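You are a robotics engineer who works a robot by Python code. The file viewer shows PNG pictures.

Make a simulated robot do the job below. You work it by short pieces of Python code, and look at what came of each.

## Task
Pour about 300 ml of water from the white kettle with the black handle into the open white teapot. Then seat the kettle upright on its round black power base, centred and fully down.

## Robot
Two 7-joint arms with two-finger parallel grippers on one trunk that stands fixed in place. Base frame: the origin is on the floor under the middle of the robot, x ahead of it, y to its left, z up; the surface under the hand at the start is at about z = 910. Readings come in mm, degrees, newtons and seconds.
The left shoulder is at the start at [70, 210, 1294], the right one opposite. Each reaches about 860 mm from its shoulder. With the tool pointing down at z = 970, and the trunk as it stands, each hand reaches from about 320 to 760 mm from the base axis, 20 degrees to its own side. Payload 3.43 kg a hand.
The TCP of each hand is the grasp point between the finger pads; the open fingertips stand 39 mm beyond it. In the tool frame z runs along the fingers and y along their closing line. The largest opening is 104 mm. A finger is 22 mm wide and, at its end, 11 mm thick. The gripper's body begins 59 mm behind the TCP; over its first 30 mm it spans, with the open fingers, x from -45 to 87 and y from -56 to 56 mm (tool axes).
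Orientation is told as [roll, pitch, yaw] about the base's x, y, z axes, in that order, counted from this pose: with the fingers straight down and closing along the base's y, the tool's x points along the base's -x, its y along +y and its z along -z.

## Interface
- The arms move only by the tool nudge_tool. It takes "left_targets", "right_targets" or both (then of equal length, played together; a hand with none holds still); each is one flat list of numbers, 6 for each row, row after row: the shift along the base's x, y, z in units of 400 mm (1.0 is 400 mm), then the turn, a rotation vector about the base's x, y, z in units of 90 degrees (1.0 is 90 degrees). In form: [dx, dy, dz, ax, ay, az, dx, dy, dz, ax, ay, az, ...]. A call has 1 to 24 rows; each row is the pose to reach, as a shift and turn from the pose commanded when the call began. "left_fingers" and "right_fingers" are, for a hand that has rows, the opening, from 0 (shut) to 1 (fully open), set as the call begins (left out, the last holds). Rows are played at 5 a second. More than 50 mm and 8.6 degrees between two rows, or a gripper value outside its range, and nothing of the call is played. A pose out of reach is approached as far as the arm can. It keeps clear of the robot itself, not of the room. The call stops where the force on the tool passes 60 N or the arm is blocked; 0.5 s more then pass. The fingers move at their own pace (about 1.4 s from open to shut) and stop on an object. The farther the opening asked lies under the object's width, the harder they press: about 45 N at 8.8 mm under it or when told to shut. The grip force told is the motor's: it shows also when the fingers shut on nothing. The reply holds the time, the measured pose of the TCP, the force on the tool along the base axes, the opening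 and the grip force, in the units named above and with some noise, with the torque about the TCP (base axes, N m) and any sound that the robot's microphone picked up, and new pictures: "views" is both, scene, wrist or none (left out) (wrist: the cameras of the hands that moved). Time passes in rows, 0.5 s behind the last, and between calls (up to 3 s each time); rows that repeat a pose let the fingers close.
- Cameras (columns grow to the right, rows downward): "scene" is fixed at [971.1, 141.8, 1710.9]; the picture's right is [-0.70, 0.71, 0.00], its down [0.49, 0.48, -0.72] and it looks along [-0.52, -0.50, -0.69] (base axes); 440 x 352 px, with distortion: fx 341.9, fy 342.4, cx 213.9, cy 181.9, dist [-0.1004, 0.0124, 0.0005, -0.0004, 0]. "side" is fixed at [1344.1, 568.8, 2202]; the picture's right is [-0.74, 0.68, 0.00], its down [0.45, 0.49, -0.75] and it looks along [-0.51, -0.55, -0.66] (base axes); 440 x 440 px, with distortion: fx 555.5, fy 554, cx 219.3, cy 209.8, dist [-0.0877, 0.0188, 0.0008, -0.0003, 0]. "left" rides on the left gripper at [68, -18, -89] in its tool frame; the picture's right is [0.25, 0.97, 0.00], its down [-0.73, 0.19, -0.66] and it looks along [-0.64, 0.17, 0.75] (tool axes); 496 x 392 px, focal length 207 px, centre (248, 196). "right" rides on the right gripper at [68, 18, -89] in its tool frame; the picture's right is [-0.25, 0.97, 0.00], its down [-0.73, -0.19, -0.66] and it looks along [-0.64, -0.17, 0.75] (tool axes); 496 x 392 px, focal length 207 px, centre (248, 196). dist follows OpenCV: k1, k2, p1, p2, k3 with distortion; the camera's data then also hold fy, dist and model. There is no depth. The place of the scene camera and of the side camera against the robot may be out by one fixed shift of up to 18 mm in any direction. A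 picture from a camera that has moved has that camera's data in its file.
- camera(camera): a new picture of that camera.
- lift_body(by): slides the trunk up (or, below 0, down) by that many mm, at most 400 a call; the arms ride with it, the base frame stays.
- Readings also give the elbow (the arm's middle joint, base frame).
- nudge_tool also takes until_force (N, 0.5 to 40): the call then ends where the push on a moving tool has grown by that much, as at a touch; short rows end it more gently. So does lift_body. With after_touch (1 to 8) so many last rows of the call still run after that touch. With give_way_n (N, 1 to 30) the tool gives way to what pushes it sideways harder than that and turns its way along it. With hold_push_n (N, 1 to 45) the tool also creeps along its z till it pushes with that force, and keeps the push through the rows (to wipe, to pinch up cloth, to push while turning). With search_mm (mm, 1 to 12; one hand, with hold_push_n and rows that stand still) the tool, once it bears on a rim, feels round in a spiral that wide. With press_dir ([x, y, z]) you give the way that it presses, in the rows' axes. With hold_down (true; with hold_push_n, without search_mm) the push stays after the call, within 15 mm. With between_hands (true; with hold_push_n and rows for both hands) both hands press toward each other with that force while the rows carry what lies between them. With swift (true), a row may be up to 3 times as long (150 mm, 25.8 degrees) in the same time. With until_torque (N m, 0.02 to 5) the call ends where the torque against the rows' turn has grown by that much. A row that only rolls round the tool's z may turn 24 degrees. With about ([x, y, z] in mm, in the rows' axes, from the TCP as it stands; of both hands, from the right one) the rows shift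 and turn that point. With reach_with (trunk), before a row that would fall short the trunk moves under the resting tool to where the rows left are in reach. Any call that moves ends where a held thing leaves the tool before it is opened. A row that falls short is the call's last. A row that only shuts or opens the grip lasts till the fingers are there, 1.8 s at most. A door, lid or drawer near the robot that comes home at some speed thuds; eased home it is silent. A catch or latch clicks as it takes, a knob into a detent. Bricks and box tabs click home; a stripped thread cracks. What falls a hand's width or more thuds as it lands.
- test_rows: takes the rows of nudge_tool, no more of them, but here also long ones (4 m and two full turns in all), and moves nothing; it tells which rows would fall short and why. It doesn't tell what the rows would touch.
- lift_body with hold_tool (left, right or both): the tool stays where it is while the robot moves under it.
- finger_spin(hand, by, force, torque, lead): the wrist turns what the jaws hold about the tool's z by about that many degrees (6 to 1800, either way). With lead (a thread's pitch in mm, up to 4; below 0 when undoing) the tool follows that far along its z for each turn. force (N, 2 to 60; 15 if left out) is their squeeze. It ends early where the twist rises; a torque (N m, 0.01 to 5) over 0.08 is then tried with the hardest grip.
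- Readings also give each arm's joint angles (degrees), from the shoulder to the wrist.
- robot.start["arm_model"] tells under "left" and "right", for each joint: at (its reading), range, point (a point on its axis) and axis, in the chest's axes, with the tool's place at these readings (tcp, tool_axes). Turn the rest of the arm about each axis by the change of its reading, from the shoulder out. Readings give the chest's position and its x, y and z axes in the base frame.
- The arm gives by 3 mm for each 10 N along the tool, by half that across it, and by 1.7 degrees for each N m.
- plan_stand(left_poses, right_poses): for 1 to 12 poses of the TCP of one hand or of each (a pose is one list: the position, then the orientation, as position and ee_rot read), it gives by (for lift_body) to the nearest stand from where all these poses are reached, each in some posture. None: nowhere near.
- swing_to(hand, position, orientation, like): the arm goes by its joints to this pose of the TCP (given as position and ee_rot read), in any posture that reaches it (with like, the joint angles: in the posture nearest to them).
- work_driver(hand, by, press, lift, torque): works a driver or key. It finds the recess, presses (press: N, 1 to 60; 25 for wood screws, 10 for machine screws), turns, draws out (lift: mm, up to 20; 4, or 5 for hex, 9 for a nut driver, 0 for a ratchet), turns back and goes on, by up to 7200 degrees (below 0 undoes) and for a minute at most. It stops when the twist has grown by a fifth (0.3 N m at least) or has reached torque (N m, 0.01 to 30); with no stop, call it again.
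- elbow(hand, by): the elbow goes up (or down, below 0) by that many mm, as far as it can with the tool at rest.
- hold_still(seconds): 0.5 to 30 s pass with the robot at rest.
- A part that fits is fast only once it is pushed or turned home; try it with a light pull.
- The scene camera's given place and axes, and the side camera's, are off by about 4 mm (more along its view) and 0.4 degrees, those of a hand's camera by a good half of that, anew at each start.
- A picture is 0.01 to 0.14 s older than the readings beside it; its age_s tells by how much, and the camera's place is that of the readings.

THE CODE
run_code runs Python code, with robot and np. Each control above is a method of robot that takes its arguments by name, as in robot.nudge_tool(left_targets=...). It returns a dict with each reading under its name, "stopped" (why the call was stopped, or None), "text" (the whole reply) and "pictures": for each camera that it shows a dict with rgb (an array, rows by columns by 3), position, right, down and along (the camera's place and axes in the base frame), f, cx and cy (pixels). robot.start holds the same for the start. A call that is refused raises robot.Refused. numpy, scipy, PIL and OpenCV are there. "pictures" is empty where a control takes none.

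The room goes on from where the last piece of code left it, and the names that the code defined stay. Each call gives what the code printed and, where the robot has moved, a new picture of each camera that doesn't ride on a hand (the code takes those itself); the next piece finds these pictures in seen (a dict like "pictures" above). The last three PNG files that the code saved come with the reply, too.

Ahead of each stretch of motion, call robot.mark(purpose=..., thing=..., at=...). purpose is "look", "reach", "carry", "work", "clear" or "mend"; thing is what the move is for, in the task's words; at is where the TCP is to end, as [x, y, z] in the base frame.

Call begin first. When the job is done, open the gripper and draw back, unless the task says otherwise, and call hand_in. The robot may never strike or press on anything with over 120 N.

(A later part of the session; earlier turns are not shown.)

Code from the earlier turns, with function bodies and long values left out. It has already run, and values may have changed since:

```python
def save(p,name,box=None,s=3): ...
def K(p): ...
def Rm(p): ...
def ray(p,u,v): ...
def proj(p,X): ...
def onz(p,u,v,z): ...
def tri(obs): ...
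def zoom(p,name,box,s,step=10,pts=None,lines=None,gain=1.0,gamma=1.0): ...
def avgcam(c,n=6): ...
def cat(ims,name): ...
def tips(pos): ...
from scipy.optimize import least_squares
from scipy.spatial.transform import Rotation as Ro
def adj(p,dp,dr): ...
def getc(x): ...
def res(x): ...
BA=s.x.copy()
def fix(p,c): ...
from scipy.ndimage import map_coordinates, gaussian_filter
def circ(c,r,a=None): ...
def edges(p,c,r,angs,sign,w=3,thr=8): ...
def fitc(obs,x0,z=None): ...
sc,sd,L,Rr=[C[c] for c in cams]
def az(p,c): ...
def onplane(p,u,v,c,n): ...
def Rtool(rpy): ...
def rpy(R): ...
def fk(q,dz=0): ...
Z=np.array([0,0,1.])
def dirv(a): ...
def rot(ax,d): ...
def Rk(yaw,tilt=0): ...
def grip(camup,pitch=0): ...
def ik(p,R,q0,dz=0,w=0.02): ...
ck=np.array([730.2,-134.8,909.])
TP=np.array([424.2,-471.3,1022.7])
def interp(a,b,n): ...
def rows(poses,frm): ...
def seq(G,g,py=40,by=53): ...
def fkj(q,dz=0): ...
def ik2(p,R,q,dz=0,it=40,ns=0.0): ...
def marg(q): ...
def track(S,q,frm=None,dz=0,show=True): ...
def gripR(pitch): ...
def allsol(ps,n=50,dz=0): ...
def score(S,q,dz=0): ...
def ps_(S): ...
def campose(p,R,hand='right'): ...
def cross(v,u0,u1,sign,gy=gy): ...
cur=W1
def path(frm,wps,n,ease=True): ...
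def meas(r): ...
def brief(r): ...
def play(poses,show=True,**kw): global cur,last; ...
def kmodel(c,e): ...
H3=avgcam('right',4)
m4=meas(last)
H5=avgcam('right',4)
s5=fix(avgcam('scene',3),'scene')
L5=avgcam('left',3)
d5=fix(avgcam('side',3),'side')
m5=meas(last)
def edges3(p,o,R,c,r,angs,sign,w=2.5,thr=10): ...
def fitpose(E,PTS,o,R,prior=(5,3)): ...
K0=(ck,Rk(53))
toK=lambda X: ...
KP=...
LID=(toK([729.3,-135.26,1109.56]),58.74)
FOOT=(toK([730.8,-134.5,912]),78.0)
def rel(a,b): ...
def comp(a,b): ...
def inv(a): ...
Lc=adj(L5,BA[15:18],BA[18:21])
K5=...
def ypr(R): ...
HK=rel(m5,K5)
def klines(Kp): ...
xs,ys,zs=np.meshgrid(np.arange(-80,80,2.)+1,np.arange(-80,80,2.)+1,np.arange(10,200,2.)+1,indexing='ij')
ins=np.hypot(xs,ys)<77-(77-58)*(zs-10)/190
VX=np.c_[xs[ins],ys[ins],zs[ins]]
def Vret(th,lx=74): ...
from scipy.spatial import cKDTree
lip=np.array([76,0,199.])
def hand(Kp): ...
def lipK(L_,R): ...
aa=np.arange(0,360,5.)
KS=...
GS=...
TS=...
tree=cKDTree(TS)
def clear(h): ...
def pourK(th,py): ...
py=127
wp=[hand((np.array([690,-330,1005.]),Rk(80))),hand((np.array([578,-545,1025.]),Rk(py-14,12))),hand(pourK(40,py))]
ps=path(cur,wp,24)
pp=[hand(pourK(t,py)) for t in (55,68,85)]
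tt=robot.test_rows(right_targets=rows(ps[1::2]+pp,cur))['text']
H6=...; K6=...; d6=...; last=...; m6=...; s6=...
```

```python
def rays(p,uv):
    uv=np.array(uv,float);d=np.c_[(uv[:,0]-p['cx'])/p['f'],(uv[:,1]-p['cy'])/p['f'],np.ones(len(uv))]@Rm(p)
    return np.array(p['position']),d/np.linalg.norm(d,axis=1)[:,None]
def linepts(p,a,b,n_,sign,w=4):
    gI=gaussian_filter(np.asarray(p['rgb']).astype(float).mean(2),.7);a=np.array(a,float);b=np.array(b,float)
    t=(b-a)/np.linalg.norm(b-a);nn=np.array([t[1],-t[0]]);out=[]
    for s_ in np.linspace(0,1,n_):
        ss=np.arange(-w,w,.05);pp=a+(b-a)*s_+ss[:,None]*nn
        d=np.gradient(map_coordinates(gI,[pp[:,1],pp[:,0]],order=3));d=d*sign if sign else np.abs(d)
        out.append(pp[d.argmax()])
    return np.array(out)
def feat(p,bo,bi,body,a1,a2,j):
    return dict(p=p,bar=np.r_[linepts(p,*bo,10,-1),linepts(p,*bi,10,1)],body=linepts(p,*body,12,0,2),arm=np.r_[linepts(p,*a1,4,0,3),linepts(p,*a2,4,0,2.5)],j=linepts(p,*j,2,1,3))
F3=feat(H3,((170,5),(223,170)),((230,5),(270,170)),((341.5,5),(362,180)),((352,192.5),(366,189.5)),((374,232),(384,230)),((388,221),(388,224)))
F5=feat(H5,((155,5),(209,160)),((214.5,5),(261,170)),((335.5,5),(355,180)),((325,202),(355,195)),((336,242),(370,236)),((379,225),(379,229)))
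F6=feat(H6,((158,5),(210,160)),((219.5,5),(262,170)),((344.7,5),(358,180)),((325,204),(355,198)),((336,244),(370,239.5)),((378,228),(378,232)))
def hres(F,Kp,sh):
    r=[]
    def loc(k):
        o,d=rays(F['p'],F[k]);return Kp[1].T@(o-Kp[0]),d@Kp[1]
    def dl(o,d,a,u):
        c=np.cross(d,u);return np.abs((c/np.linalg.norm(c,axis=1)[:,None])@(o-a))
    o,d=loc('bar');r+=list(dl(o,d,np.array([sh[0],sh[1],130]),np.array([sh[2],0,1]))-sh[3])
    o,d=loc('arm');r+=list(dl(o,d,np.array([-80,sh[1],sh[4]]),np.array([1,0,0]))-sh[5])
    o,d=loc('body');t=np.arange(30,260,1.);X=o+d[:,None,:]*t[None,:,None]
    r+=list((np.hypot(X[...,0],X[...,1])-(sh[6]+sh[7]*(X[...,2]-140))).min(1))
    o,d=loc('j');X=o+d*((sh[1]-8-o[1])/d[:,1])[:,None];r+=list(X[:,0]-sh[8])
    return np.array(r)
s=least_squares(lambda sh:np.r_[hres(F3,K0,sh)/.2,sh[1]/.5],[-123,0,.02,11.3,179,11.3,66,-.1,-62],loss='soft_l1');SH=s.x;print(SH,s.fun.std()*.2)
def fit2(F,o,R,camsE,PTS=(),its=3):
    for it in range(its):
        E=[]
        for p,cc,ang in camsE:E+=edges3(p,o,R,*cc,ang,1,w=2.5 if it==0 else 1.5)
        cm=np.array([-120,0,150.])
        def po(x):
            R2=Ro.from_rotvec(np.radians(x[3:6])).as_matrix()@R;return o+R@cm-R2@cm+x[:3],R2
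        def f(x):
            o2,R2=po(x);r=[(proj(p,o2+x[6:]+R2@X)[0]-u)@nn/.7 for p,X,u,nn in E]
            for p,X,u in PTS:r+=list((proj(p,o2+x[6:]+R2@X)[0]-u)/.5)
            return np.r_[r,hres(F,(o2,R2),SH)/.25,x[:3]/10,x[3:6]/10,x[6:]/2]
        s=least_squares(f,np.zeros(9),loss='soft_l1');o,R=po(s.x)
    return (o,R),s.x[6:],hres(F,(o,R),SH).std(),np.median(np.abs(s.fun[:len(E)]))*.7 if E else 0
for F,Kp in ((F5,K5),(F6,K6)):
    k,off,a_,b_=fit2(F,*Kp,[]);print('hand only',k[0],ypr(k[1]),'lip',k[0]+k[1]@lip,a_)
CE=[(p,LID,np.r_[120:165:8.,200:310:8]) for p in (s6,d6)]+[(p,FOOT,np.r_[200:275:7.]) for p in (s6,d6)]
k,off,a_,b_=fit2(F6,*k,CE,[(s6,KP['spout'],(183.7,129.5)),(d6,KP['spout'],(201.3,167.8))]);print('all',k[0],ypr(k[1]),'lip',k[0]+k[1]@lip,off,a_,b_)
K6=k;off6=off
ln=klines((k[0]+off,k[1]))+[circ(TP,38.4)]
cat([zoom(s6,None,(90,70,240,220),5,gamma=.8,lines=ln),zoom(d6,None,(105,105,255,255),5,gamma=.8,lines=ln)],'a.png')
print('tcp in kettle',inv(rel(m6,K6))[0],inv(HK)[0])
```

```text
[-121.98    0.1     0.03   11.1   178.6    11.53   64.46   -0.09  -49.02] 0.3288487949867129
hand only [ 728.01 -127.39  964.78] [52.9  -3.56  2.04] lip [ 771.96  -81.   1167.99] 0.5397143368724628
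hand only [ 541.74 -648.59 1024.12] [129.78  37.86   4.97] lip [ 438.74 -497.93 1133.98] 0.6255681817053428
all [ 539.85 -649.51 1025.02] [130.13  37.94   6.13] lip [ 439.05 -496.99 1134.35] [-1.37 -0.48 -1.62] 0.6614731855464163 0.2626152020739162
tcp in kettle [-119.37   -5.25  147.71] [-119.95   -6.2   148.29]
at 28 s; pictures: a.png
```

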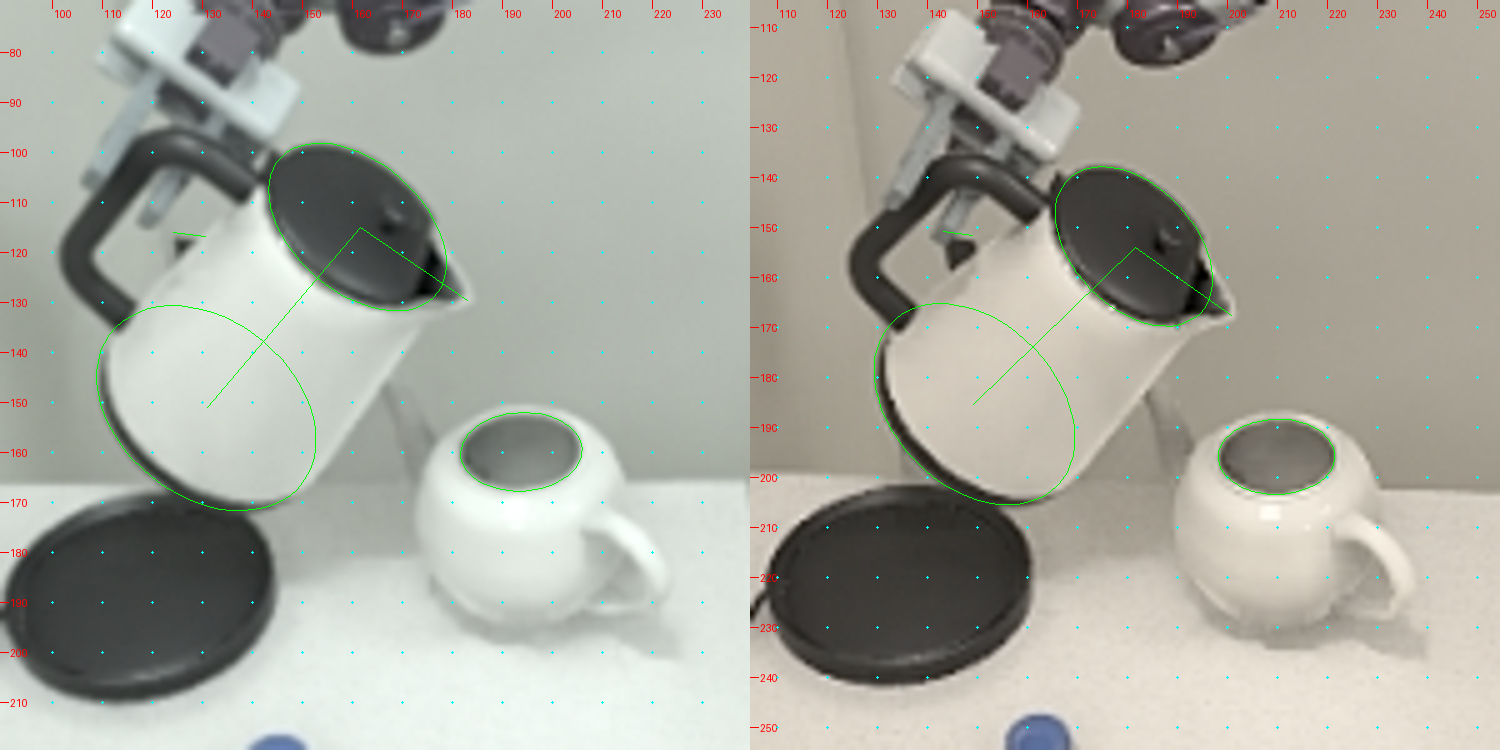

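```python
import inspect
def hres(F,Kp,sh):
    r=[]
    def loc(k):
        o,d=rays(F['p'],F[k]);return Kp[1].T@(o-Kp[0]),d@Kp[1]
    def dl(o,d,a,u):
        c=np.cross(d,u);return np.abs((c/np.linalg.norm(c,axis=1)[:,None])@(o-a))
    o,d=loc('bar');r+=list(dl(o,d,np.array([sh[0],sh[1],130]),np.array([sh[2],0,1]))-sh[3])
    o,d=loc('arm');r+=list(dl(o,d,np.array([-80,sh[1],sh[4]]),np.array([1,0,0]))-sh[5])
    o,d=loc('body');t=np.arange(30,260,1.);X=o+d[:,None,:]*t[None,:,None]
    r+=list((np.hypot(X[...,0],X[...,1])-(sh[6]+sh[7]*(X[...,2]-140))).min(1))
    o,d=loc('j');X=o+d*((sh[1]+10-o[1])/d[:,1])[:,None];r+=list(X[:,0]-sh[8])
    return np.array(r)
s=least_squares(lambda sh:np.r_[hres(F3,K0,sh)/.2,sh[1]/.5],[-123,0,.02,11.3,179,11.3,66,-.1,-62],loss='soft_l1');SH=s.x;print(SH)
k,off,a_,b_=fit2(F6,*K6,CE,[(s6,KP['spout'],(183.7,129.5)),(d6,KP['spout'],(201.3,167.8))]);print('all',k[0],ypr(k[1]),'lip',k[0]+k[1]@lip,off,a_,b_)
print(hres(F6,k,SH))
HK5=HK;HK=rel(m6,k)
def pourH(th,dh=0):
    pyy=np.interp(th,[38,56],[127,131])
    Rh=Rk(pyy,th+2)@HK5[1].T
    Rkk=Rh@HK[1]
    h=np.interp(th,[0,20,38,55,62,68,75,82,95],[200,155,110,65,48,37,28,24,22])+dh;b=np.interp(th,[0,38,55,62,95],[50,30,18,15,14])
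    return hand(lipK(TP+h*Z-b*dirv(128),Rkk))
for t in (38,45,56,62,68,75,82):
    h=pourH(t);kk=comp(h,HK);print(t,clear(h),np.degrees(np.arccos(kk[1][2,2])),np.degrees(np.arctan2(kk[1][1,2],kk[1][0,2])),np.degrees(np.arcsin(kk[1][2,1])))
ease=lambda n_:(1-np.cos(np.pi*np.arange(1,n_+1)/n_))/2
ps=[pourH(38+18*t) for t in ease(10)]
tt=robot.test_rows(right_targets=rows(ps+[pourH(70),pourH(85)],cur))['text'];print(tt, ps[0][0]-cur[0])
if 'every row' in tt and min(clear(h)[0] for h in ps)>15:
    robot.mark(purpose='work',thing='pour water from the white kettle into the white teapot',at=[float(x) for x in pourH(78)[0]])
    r=play(ps+[ps[-1]]*5);th=56
    m7=meas(r);K7=comp(m7,HK);print('lip',K7[0]+K7[1]@lip,cur[0]-m7[0])
    s7=fix(avgcam('scene',2),'scene');d7=fix(avgcam('side',2),'side');H7=avgcam('right',2)
    ln=klines((K7[0]+off,K7[1]))+[circ(TP,38.4)]
    cat([zoom(s7,None,(100,70,250,220),5,gamma=.8,lines=ln),zoom(d7,None,(115,105,265,255),5,gamma=.8,lines=ln)],'a.png')
    zoom(H7,'b.png',(130,0,496,300),3,step=20,gamma=.6)
```

```text
[-121.98    0.1     0.03   11.1   178.6    11.53   64.46   -0.09  -58.71]
all [ 540.36 -649.54 1024.83] [129.96  38.06   5.88] lip [ 439.17 -497.05 1133.84] [-1.64 -0.76 -1.58] 0.6390106424128514 0.2928889215936999
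[-0.66 -0.68 -0.4  -0.24 -0.1   0.04  0.21  0.35  0.54  2.88 -0.23 -0.18 -0.1  -0.05  0.06 -0.04  0.04  0.17  0.21  0.26 -0.46 -0.13  0.23  0.55
 -0.2  -0.43  1.22  0.34  0.19  0.24  0.19  0.08 -0.05  0.04  0.13  0.19  0.22 -0.88 -0.83 -1.64 -0.18  0.48]
38 (24, 134, 974) 38.6361646871534 120.2190789053985 4.770827593356982
45 (27, 136, 972) 45.593490962725554 122.63237635451303 4.639217456955159
56 (29, 132, 972) 56.543527030605496 125.93055587502381 4.293577034777697
62 (27, 129, 975) 62.521498428294294 126.23343309698842 4.0374549081508
68 (27, 128, 983) 68.50174948105654 126.4554521418964 3.7371196608838817
75 (29, 131, 997) 75.48065084899243 126.63247527433566 3.3353121884968955
82 (29, 138, 1017) 82.46085078474744 126.73528477805152 2.883911013422345
every row is in reach [ 4.38  1.41 -1.35]
t 31.4 stop None p [540.9, -592.5, 1218.7] [-80.6, -31.5, 114.8] F [-0.5, 0.3, -11.5] T [-0.01, -0.14, 0.01] gap 25.8 44.6 q [95.6, 81.8, -140.0, 62.2, 48.1, 42.4, 51.0] chest 1384.3 []
lip [ 432.88 -483.93 1086.76] [ 0.67 -0.41  0.36]
at 31 s; pictures: scene, side, a.png, b.png
```

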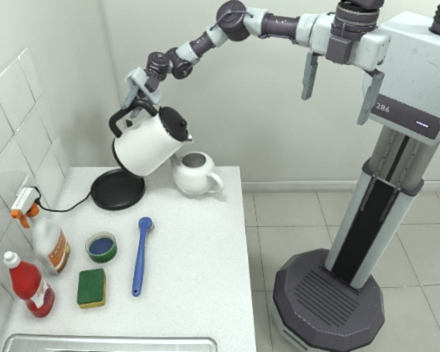

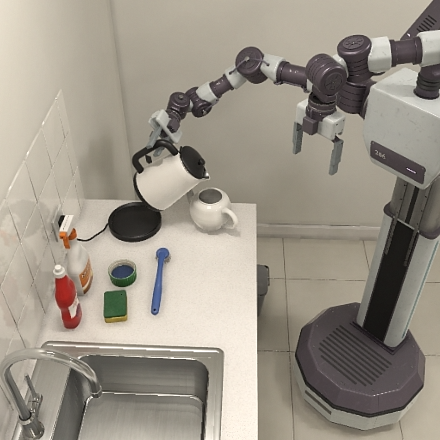

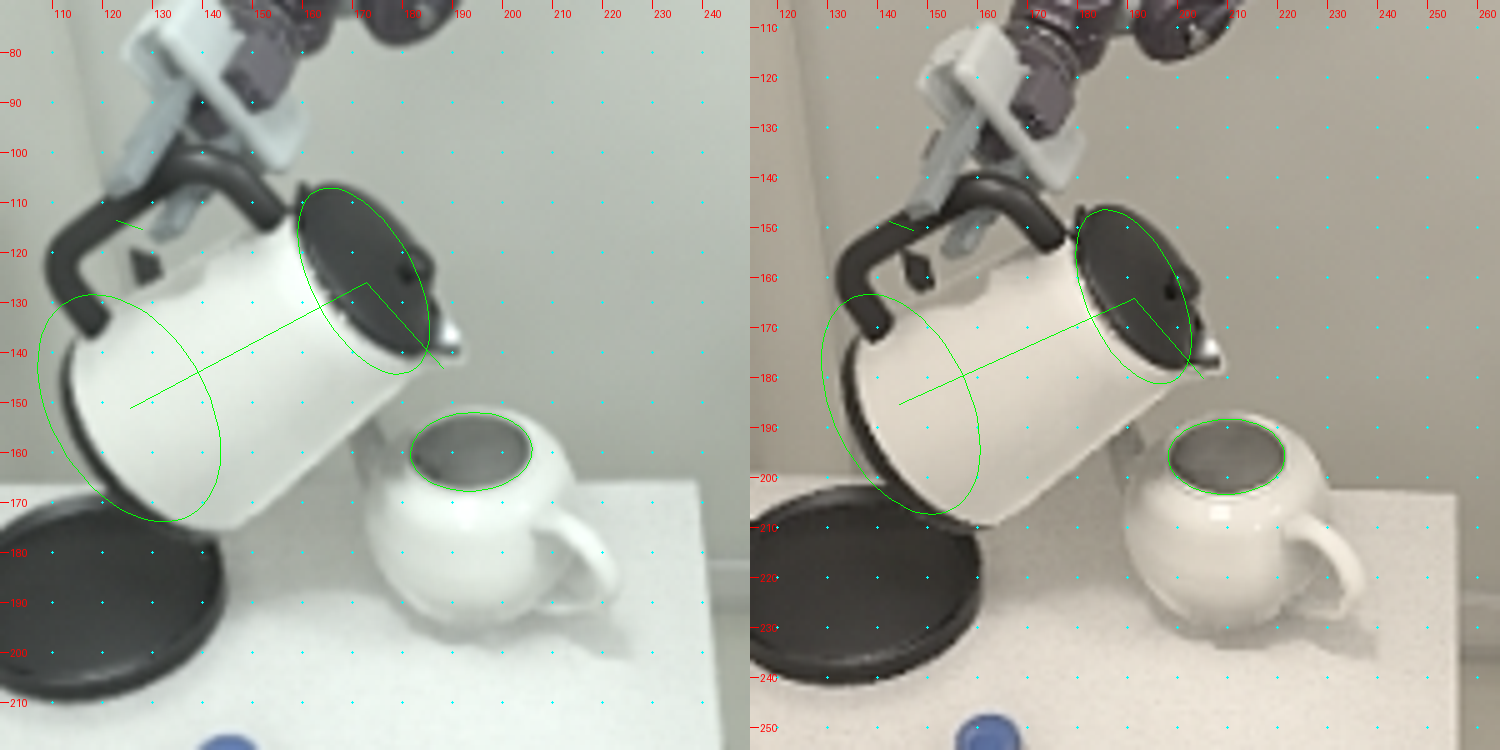

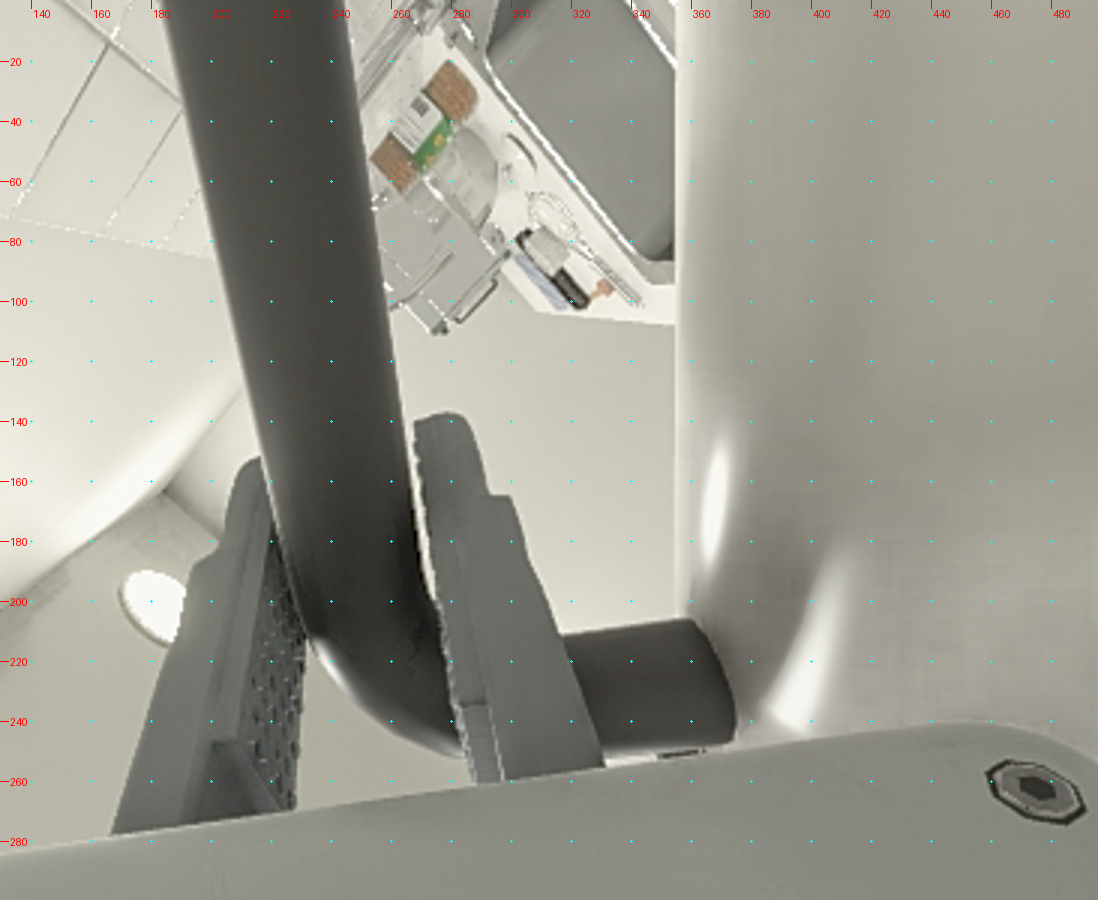

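```python
print(last['text'])
F7=feat(H7,((185,5),(218,160)),((244.7,5),(266,160)),((355,5),(354.5,180)),((325,210),(355,206)),((336,249.5),(370,247.5)),((374.5,236),(374.5,240)))
k,off,a_,b_=fit2(F7,*K7,[]);print('hand only',k[0],ypr(k[1]),'lip',k[0]+k[1]@lip,a_)
CE=[(p,LID,np.r_[200:310:8]) for p in (s7,d7)]+[(p,FOOT,np.r_[205:270:7.]) for p in (s7,d7)]
k,off,a_,b_=fit2(F7,*k,CE,[(s7,KP['spout'],(191.7,140.8)),(d7,KP['spout'],(208.5,178.5))]);print('all',k[0],ypr(k[1]),'lip',k[0]+k[1]@lip,off,a_,b_)
K7=k
X=k[0]+KS@k[1].T;d,i=tree.query(X);j=d.argmin();print(d[j],X[j],TS[i[j]],X[X[:,2].argmin()])
cat([zoom(sc,None,(155,130,230,205),7,gamma=1.5),zoom(s6,None,(155,130,230,205),7,gamma=1.5),zoom(s7,None,(155,130,230,205),7,gamma=1.5)],'a.png')
cat([zoom(sd,None,(170,165,245,240),7,gamma=1.2),zoom(d6,None,(170,165,245,240),7,gamma=1.2),zoom(d7,None,(170,165,245,240),7,gamma=1.2)],'b.png')
L7=avgcam('left',2);zoom(L7,'c.png',(0,0,200,150),4,step=20)
```

```text
time: 31.4
left_position: [441.4, -65.1, 1435.8]
left_ee_rot: [0.2, 0.2, 0.0]
left_ft_force: [-0.1, -0.3, -0.6]
left_mean force: [-0.18, -0.13, -0.13]
left_wrist_torque: [0.02, -0.01, 0.01]
left_finger_gap: 104.1
left_gripper_force: 0.0
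left_joint angles: [159.4, -10.2, -137.1, 85.8, -21.1, 70.9, -156.6]
left_elbow: [211.9, 127.1, 1700.4]
right_position: [540.9, -592.5, 1218.7]
right_ee_rot: [-80.6, -31.5, 114.8]
right_ft_force: [-0.5, 0.3, -11.5]
right_mean force: [0.14, 0.14, -13.45]
right_wrist_torque: [-0.01, -0.14, 0.01]
right_finger_gap: 25.8
right_gripper_force: 44.6
right_joint angles: [95.6, 81.8, -140.0, 62.2, 48.1, 42.4, 51.0]
right_elbow: [138.4, -558.3, 1368.0]
right joints allow a turn about the tool's z of: [130.0, -230.0]
trunk travel left (down, up): [-879.0, 61.0]
chest position: [5.1, -5.5, 1384.3]
chest axes: [[1.0, 0.0, -0.004], [0.0, 1.0, 0.0045], [0.004, -0.0045, 1.0]]
hand only [ 559.47 -624.62 1030.85] [131.86  50.78   0.4 ] lip [ 425.55 -473.09 1097.81] 0.2976222914683857
all [ 557.98 -625.57 1031.37] [131.64  50.95   1.16] lip [ 426.53 -471.63 1097.7 ] [-1.46 -2.57 -2.71] 0.319915235710369 0.40185069157555103
24.34000771469744 [ 461.08 -592.22 1037.21] [ 438.4 -595.5 1029. ] [ 524.49 -587.9   969.24]
at 31 s; pictures: a.png, b.png, c.png
```

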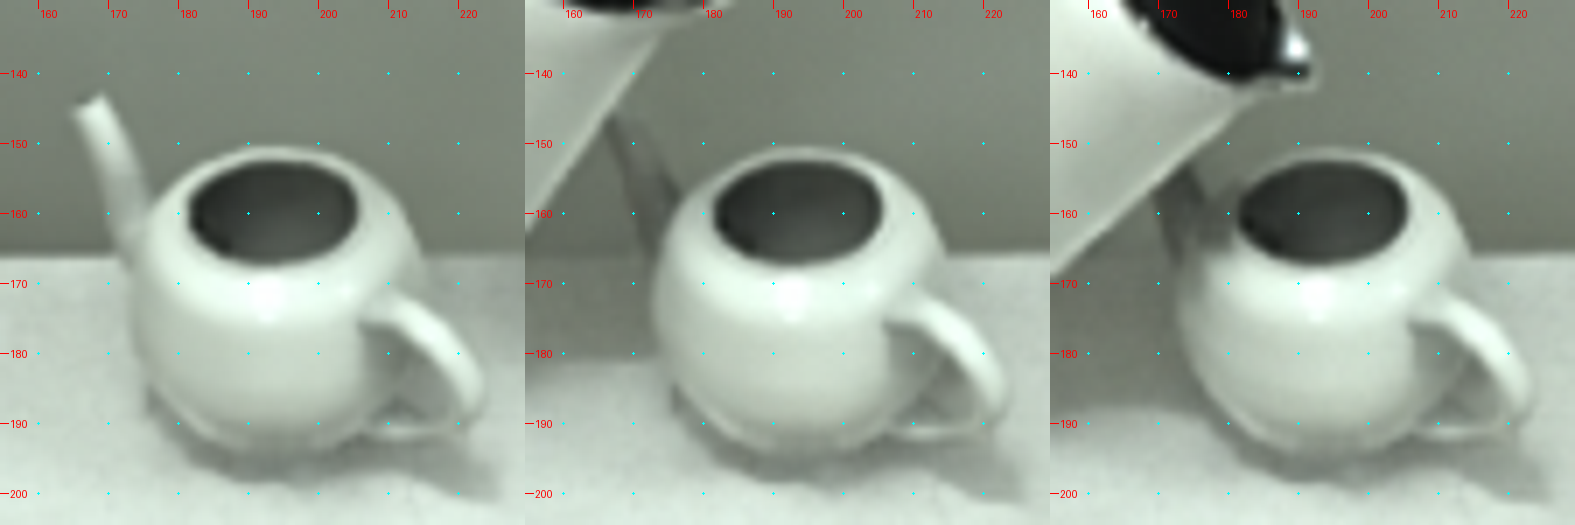

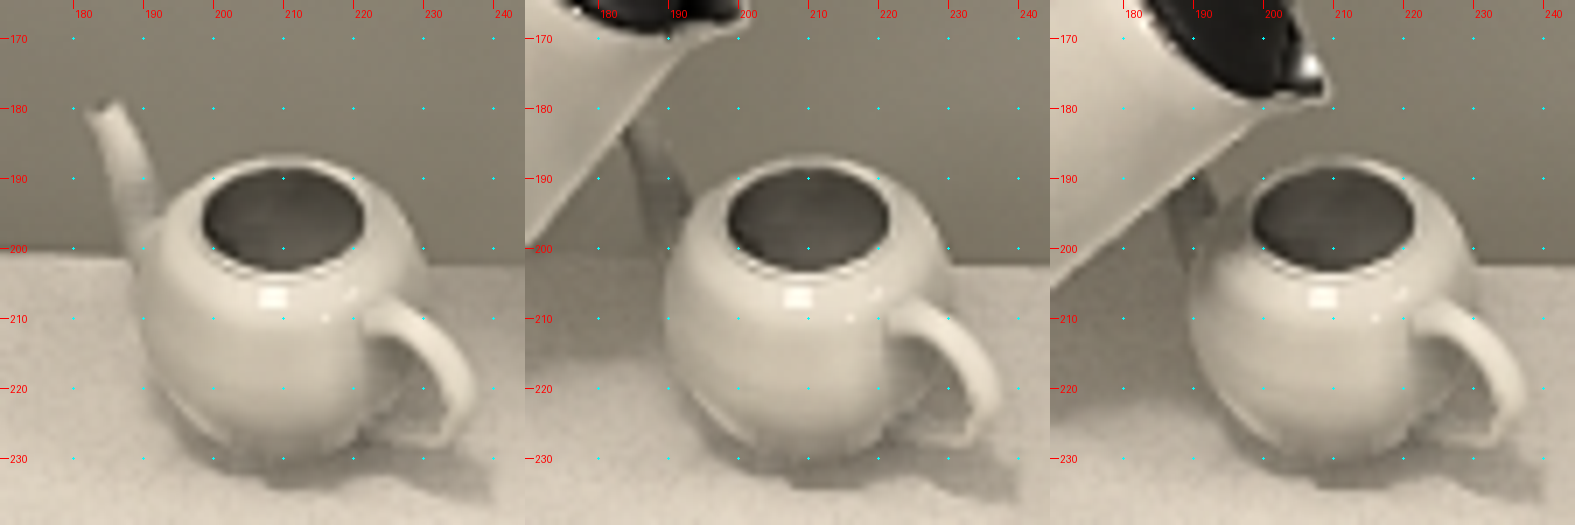

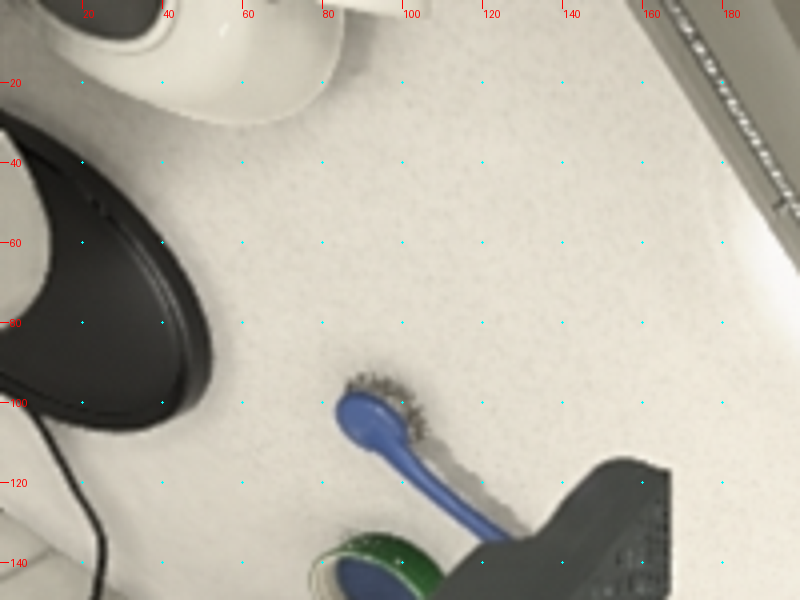

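```python
HK=rel(m7,K7)
def pourH(th,dh=0):
    h=np.interp(th,[0,20,38,51,55,62,68,75,82,95],[200,155,110,75,62,45,35,28,24,22])+dh;b=np.interp(th,[0,38,55,62,95],[50,30,17,15,14])
    return hand(lipK(TP+h*Z-b*dirv(131),Rk(131,th)))
ps=path(cur,[pourH(61)],7);print([clear(h) for h in ps])
def look(k,extra=()):
    global sN,dN,HN
    sN=fix(avgcam('scene',2),'scene');dN=fix(avgcam('side',2),'side');HN=avgcam('right',1)
    ln=klines((k[0]+off,k[1]))+[circ(TP,38.4)]
    cat([zoom(sN,None,(100,70,250,220),5,gamma=.9,lines=ln),zoom(dN,None,(115,105,265,255),5,gamma=.9,lines=ln)],'a.png')
    zoom(HN,'b.png',(130,0,496,300),3,step=20,gamma=.6)
tt=robot.test_rows(right_targets=rows(ps+[pourH(70),pourH(80),pourH(88)],cur))['text'];print(tt)
r=play(ps+[ps[-1]]*12);print(r['right_mean force'])
m8=meas(r);K8=comp(m8,HK);print('lip',K8[0]+K8[1]@lip,cur[0]-m8[0])
look(K8)
```

```text
[(26, 132, 969), (26, 132, 969), (27, 132, 969), (28, 131, 969), (28, 131, 970), (29, 131, 970), (29, 131, 970)]
every row is in reach
t 35.3 stop None p [531.9, -585.0, 1217.7] [-84.4, -22.5, 116.8] F [0.6, -0.8, -12.5] T [0.14, 0.02, 0.03] gap 25.8 44.7 q [87.6, 84.7, -129.5, 66.9, 45.9, 41.2, 37.7] chest 1383.9 []
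[-0.04, -0.06, -13.13]
lip [ 433.33 -480.16 1070.64] [ 0.56 -1.33  0.66]
at 35 s; pictures: scene, side, a.png, b.png
```

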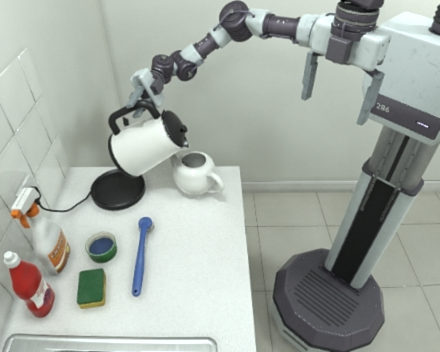

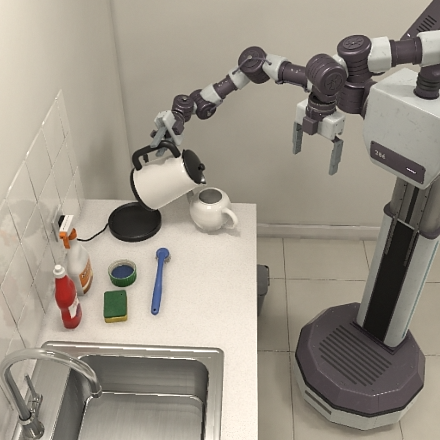

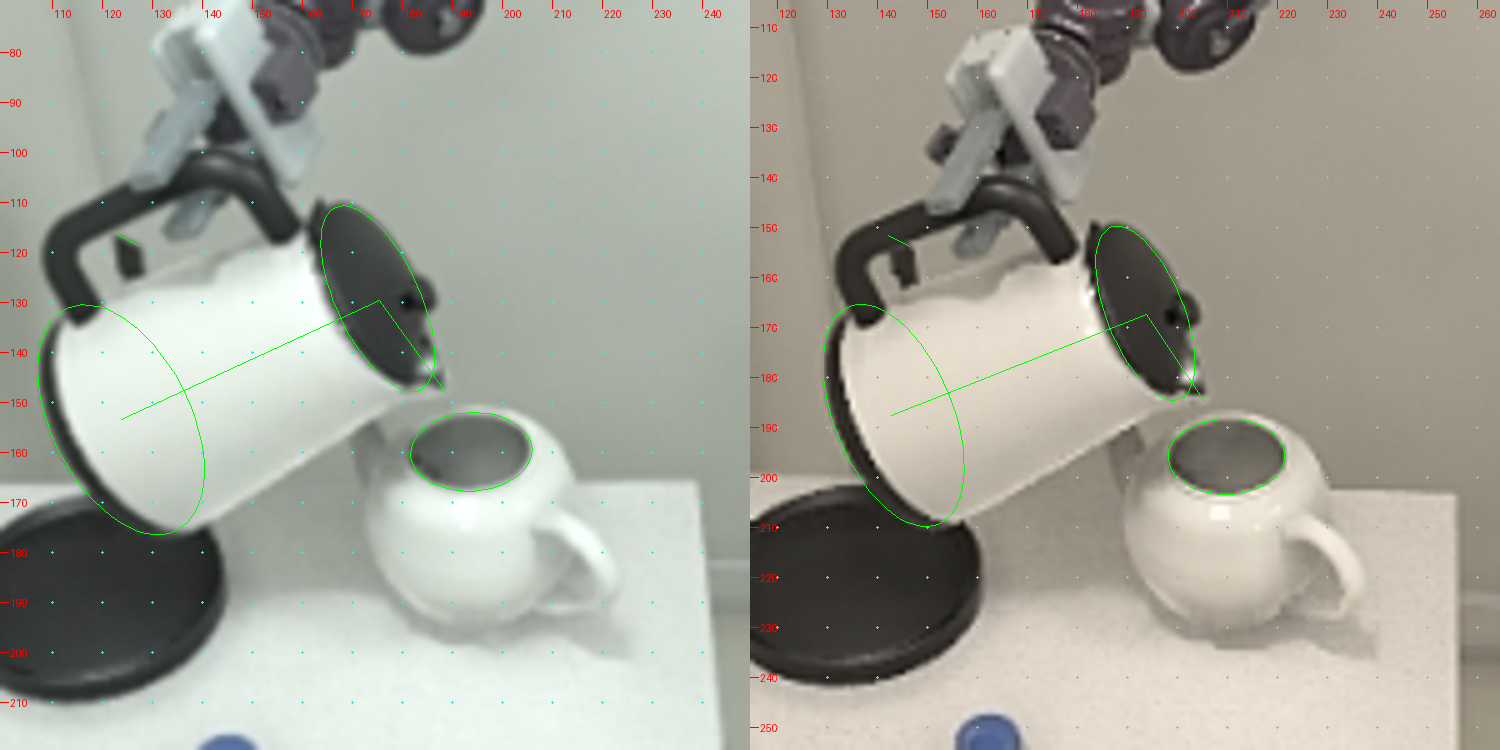

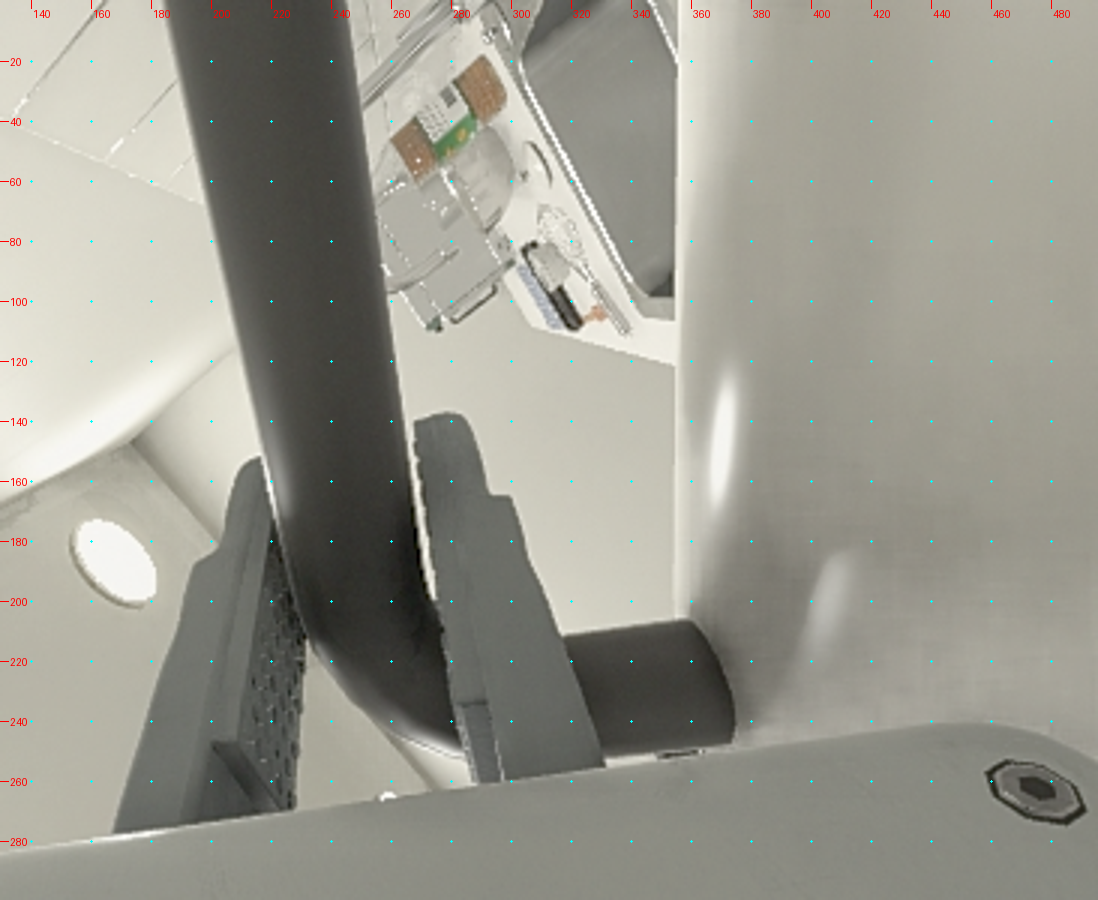

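```python
r=robot.hold_still(seconds=5);last=r;print(r['text'])
s8=fix(avgcam('scene',3),'scene');d8=fix(avgcam('side',3),'side')
cat([zoom(s7,None,(165,135,220,190),9,gamma=1),zoom(sN,None,(165,135,220,190),9,gamma=1),zoom(s8,None,(165,135,220,190),9,gamma=1)],'a.png')
cat([zoom(d7,None,(180,170,235,225),9),zoom(dN,None,(180,170,235,225),9),zoom(d8,None,(180,170,235,225),9)],'b.png')
```

```text
time: 40.3
left_position: [441.9, -65.3, 1435.7]
left_ee_rot: [0.2, 0.2, 0.0]
left_ft_force: [0.4, -0.2, -0.2]
left_mean force: [0.06, 0.0, -0.04]
left_wrist_torque: [0.01, 0.01, -0.01]
left_finger_gap: 104.1
left_gripper_force: 0.0
left_joint angles: [159.4, -10.3, -137.1, 85.7, -21.1, 71.0, -156.6]
left_elbow: [212.6, 124.4, 1702.1]
right_position: [531.9, -585.0, 1217.7]
right_ee_rot: [-84.4, -22.5, 116.8]
right_ft_force: [-0.8, 0.6, -13.1]
right_mean force: [-0.11, -0.03, -13.51]
right_wrist_torque: [0.13, 0.03, -0.02]
right_finger_gap: 25.8
right_gripper_force: 45.0
right_joint angles: [87.6, 84.7, -129.5, 66.9, 45.9, 41.2, 37.7]
right_elbow: [126.8, -558.8, 1363.2]
trunk travel left (down, up): [-879.0, 61.0]
chest position: [5.4, -5.7, 1383.9]
chest axes: [[1.0, 0.0, -0.0042], [0.0, 1.0, 0.0047], [0.0042, -0.0047, 1.0]]
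at 40 s; pictures: scene, side, a.png, b.png
```

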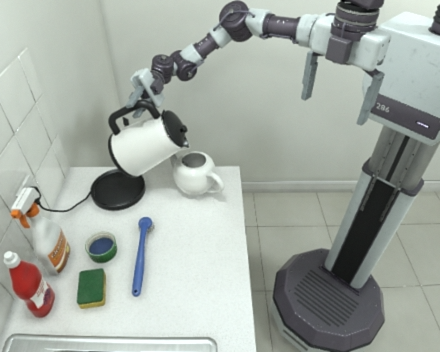

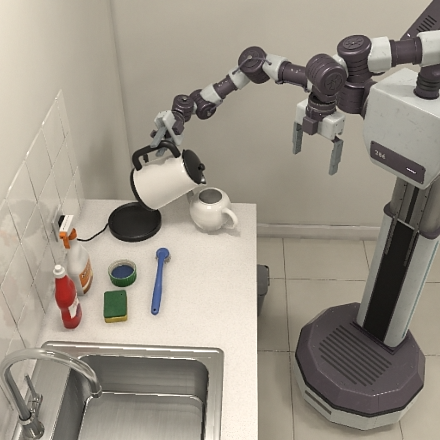

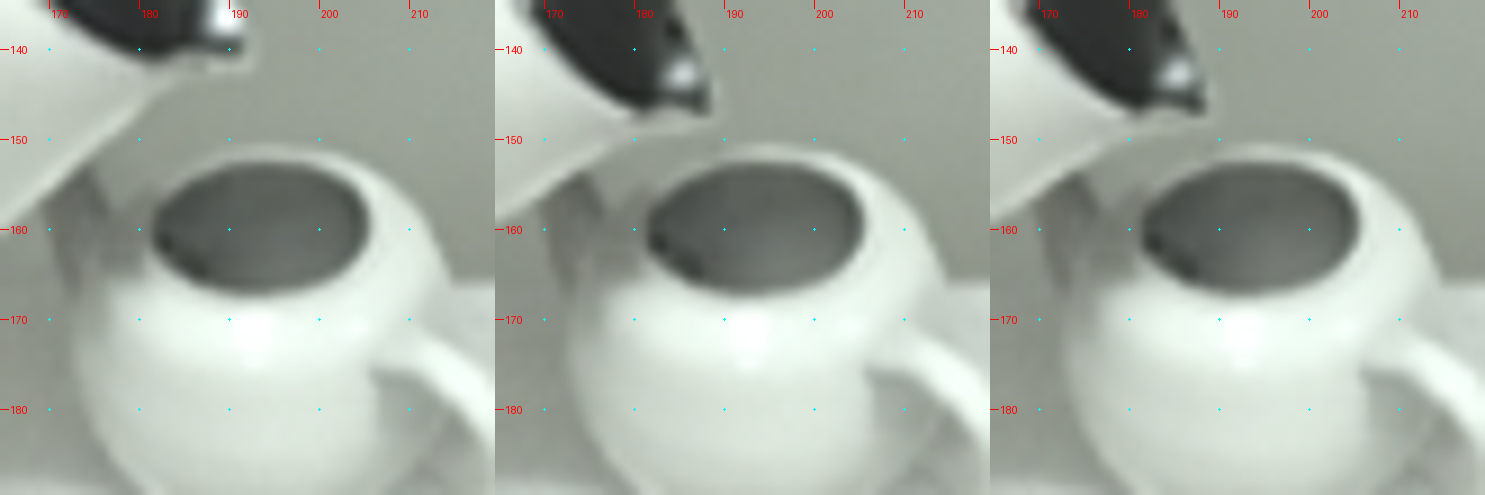

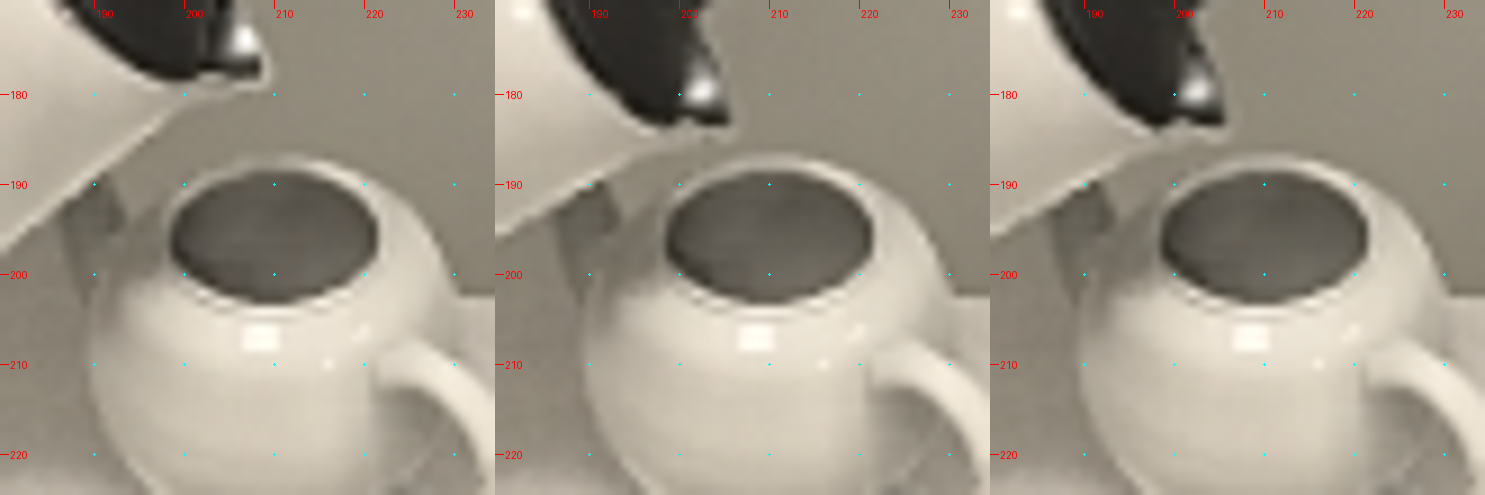

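```python
W0=13.45;th=61;log=[];shots=[]
def step(to,nr,hold):
    global th,last
    r=play([pourH(th+(to-th)*t) for t in np.arange(1,nr+1)/nr],show=False);th=to
    if r['stopped']:print(r['text'])
    shots.append(fix(robot.camera(camera='scene')['pictures']['scene'],'scene'))
    r=robot.hold_still(seconds=hold);last=r
    shots.append(fix(robot.camera(camera='side')['pictures']['side'],'side'))
    w=-r['right_mean force'][2];kk=comp(meas(r),HK)
    log.append((r['time'],th,w));print(r['time'],th,r['right_mean force'],'ml',round((W0-w)/9.81*1000),r['right_wrist_torque'],r['right_finger_gap'],kk[0]+kk[1]@lip)
    return w
while th<76:
    w=step(th+3,6,2)
    if W0-w>0.45:break
def showshots(k=4):
    cat([zoom(p,None,(160,125,220,205) if p['f']<400 else (177,160,237,240),6) for p in shots[-k:]],'a.png')
showshots()
```

```text
44.9 64 [0.03, 0.19, -13.34] ml 11 [0.23, 0.11, 0.04] 25.8 [ 434.51 -482.41 1065.14]
48.4 67 [-0.12, -0.03, -13.52] ml -7 [0.26, 0.18, -0.04] 25.8 [ 432.93 -483.04 1060.14]
52.1 70 [-0.13, 0.14, -13.43] ml 2 [0.35, 0.19, 0.01] 25.8 [ 433.95 -482.2  1055.6 ]
55.9 73 [0.02, 0.22, -13.32] ml 13 [0.39, 0.21, 0.0] 25.8 [ 433.06 -480.97 1054.79]
59.8 76 [0.0, -0.11, -13.21] ml 24 [0.46, 0.31, 0.0] 25.8 [ 434.16 -481.71 1051.72]
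at 60 s; pictures: scene, side, a.png
```

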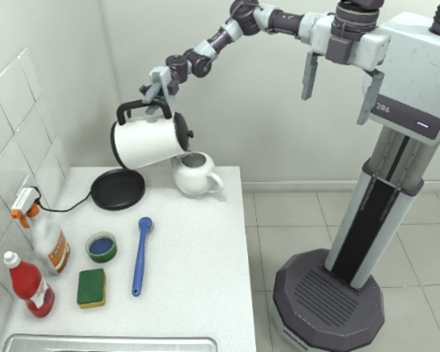

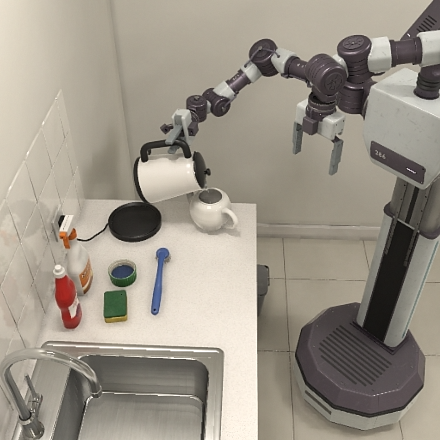

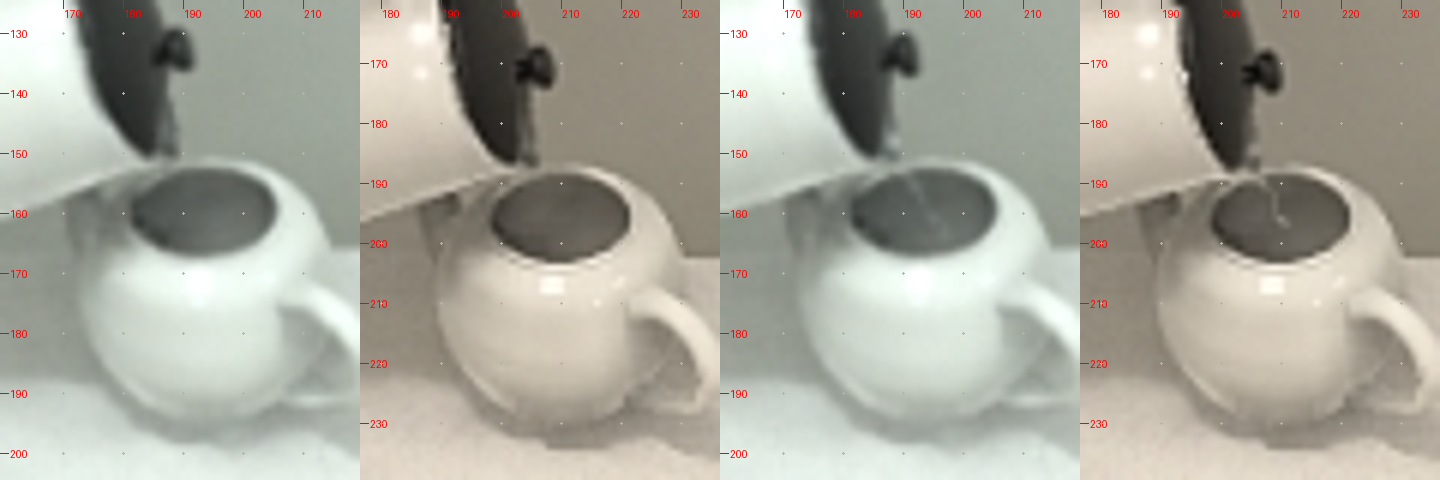

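```python
W0=13.43
while th<84:
    w=step(th+2,5,2)
    if W0-w>1.7:break
showshots()
```

```text
66.6 78 [0.08, 0.13, -13.0] ml 44 [0.5, 0.32, -0.02] 25.8 [ 434.19 -481.44 1048.81]
71.1 80 [0.08, -0.05, -12.65] ml 80 [0.55, 0.38, 0.02] 25.8 [ 433.44 -480.65 1049.14]
74.6 82 [0.0, 0.05, -12.13] ml 133 [0.52, 0.36, -0.02] 25.8 [ 433.15 -481.22 1047.73]
78.3 84 [0.03, 0.01, -11.57] ml 190 [0.55, 0.4, 0.0] 25.8 [ 433.18 -482.02 1046.18]
at 78 s; pictures: scene, side, a.png
```

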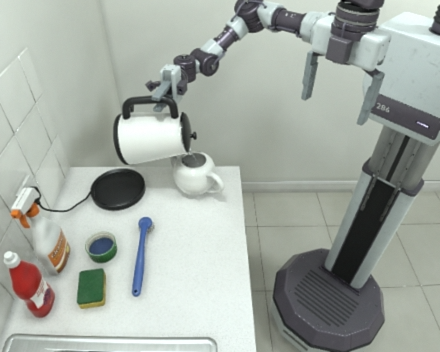

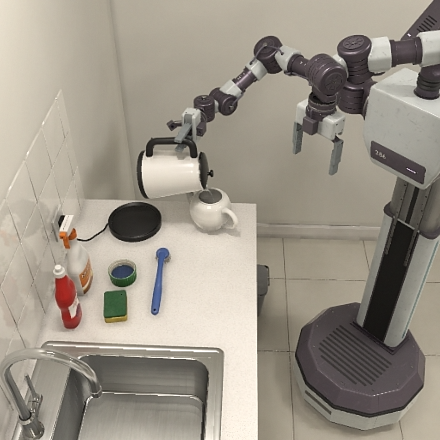

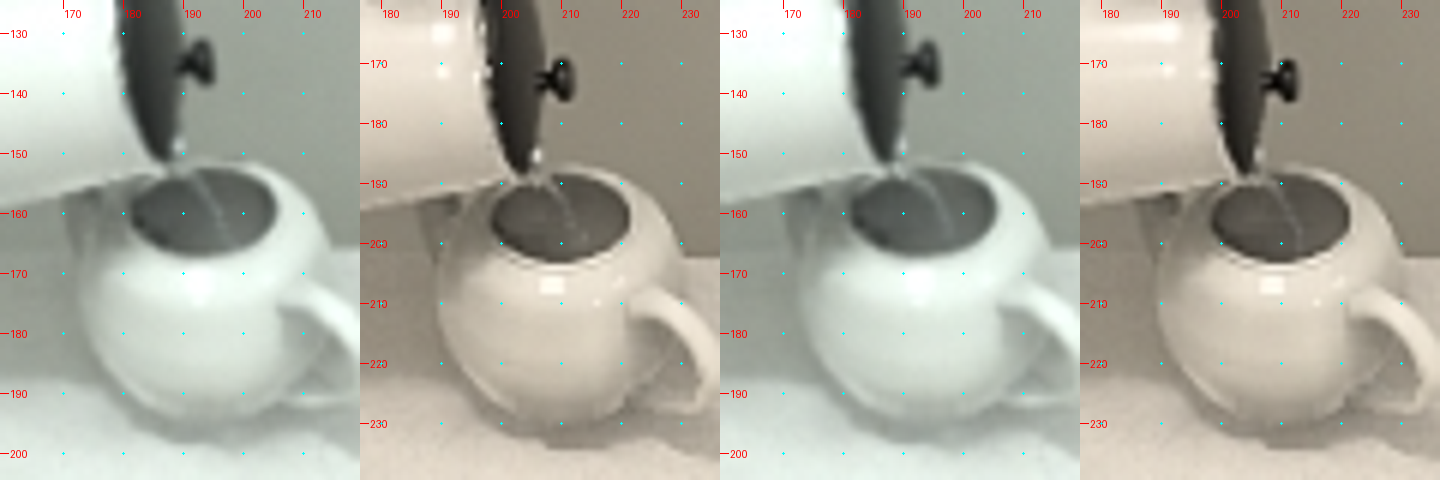

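```python
w=step(86,4,2);ml=(W0-w)/9.81e-3
est=0.5*ml+0.5*262
for i in range(4):
    if est>278:break
    r=robot.hold_still(seconds=2);w=-r['right_mean force'][2];ml=(W0-w)/9.81e-3
    est=0.6*ml+0.4*(est+20/(1+.4*i));print(r['time'],round(ml),round(est))
r=play([pourH(86-16*t) for t in (.12,.3,.5,.7,.85,.95,1)]);th=70
r=robot.hold_still(seconds=6);last=r;w=-r['right_mean force'][2];print(r['right_mean force'],'poured',(W0-w)/9.81e-3,r['right_wrist_torque'])
look(comp(meas(r),HK))
```

```text
84.8 86 [0.03, 0.13, -11.06] ml 242 [0.54, 0.43, 0.0] 25.8 [ 433.04 -480.01 1048.34]
86.9 275 274
88.9 270 277
91.0 270 277
93.0 255 268
t 94.8 stop None p [515.8, -567.4, 1226.6] [-86.7, -13.1, 117.6] F [0.8, 0.2, -11.2] T [0.32, 0.2, -0.01] gap 25.8 44.6 q [81.5, 90.1, -118.8, 77.2, 38.7, 38.8, 20.3] chest 1384.2 []
[0.02, 0.01, -10.57] poured 291.539245667686 [0.29, 0.17, 0.0]
at 101 s; pictures: scene, side, a.png, b.png
```

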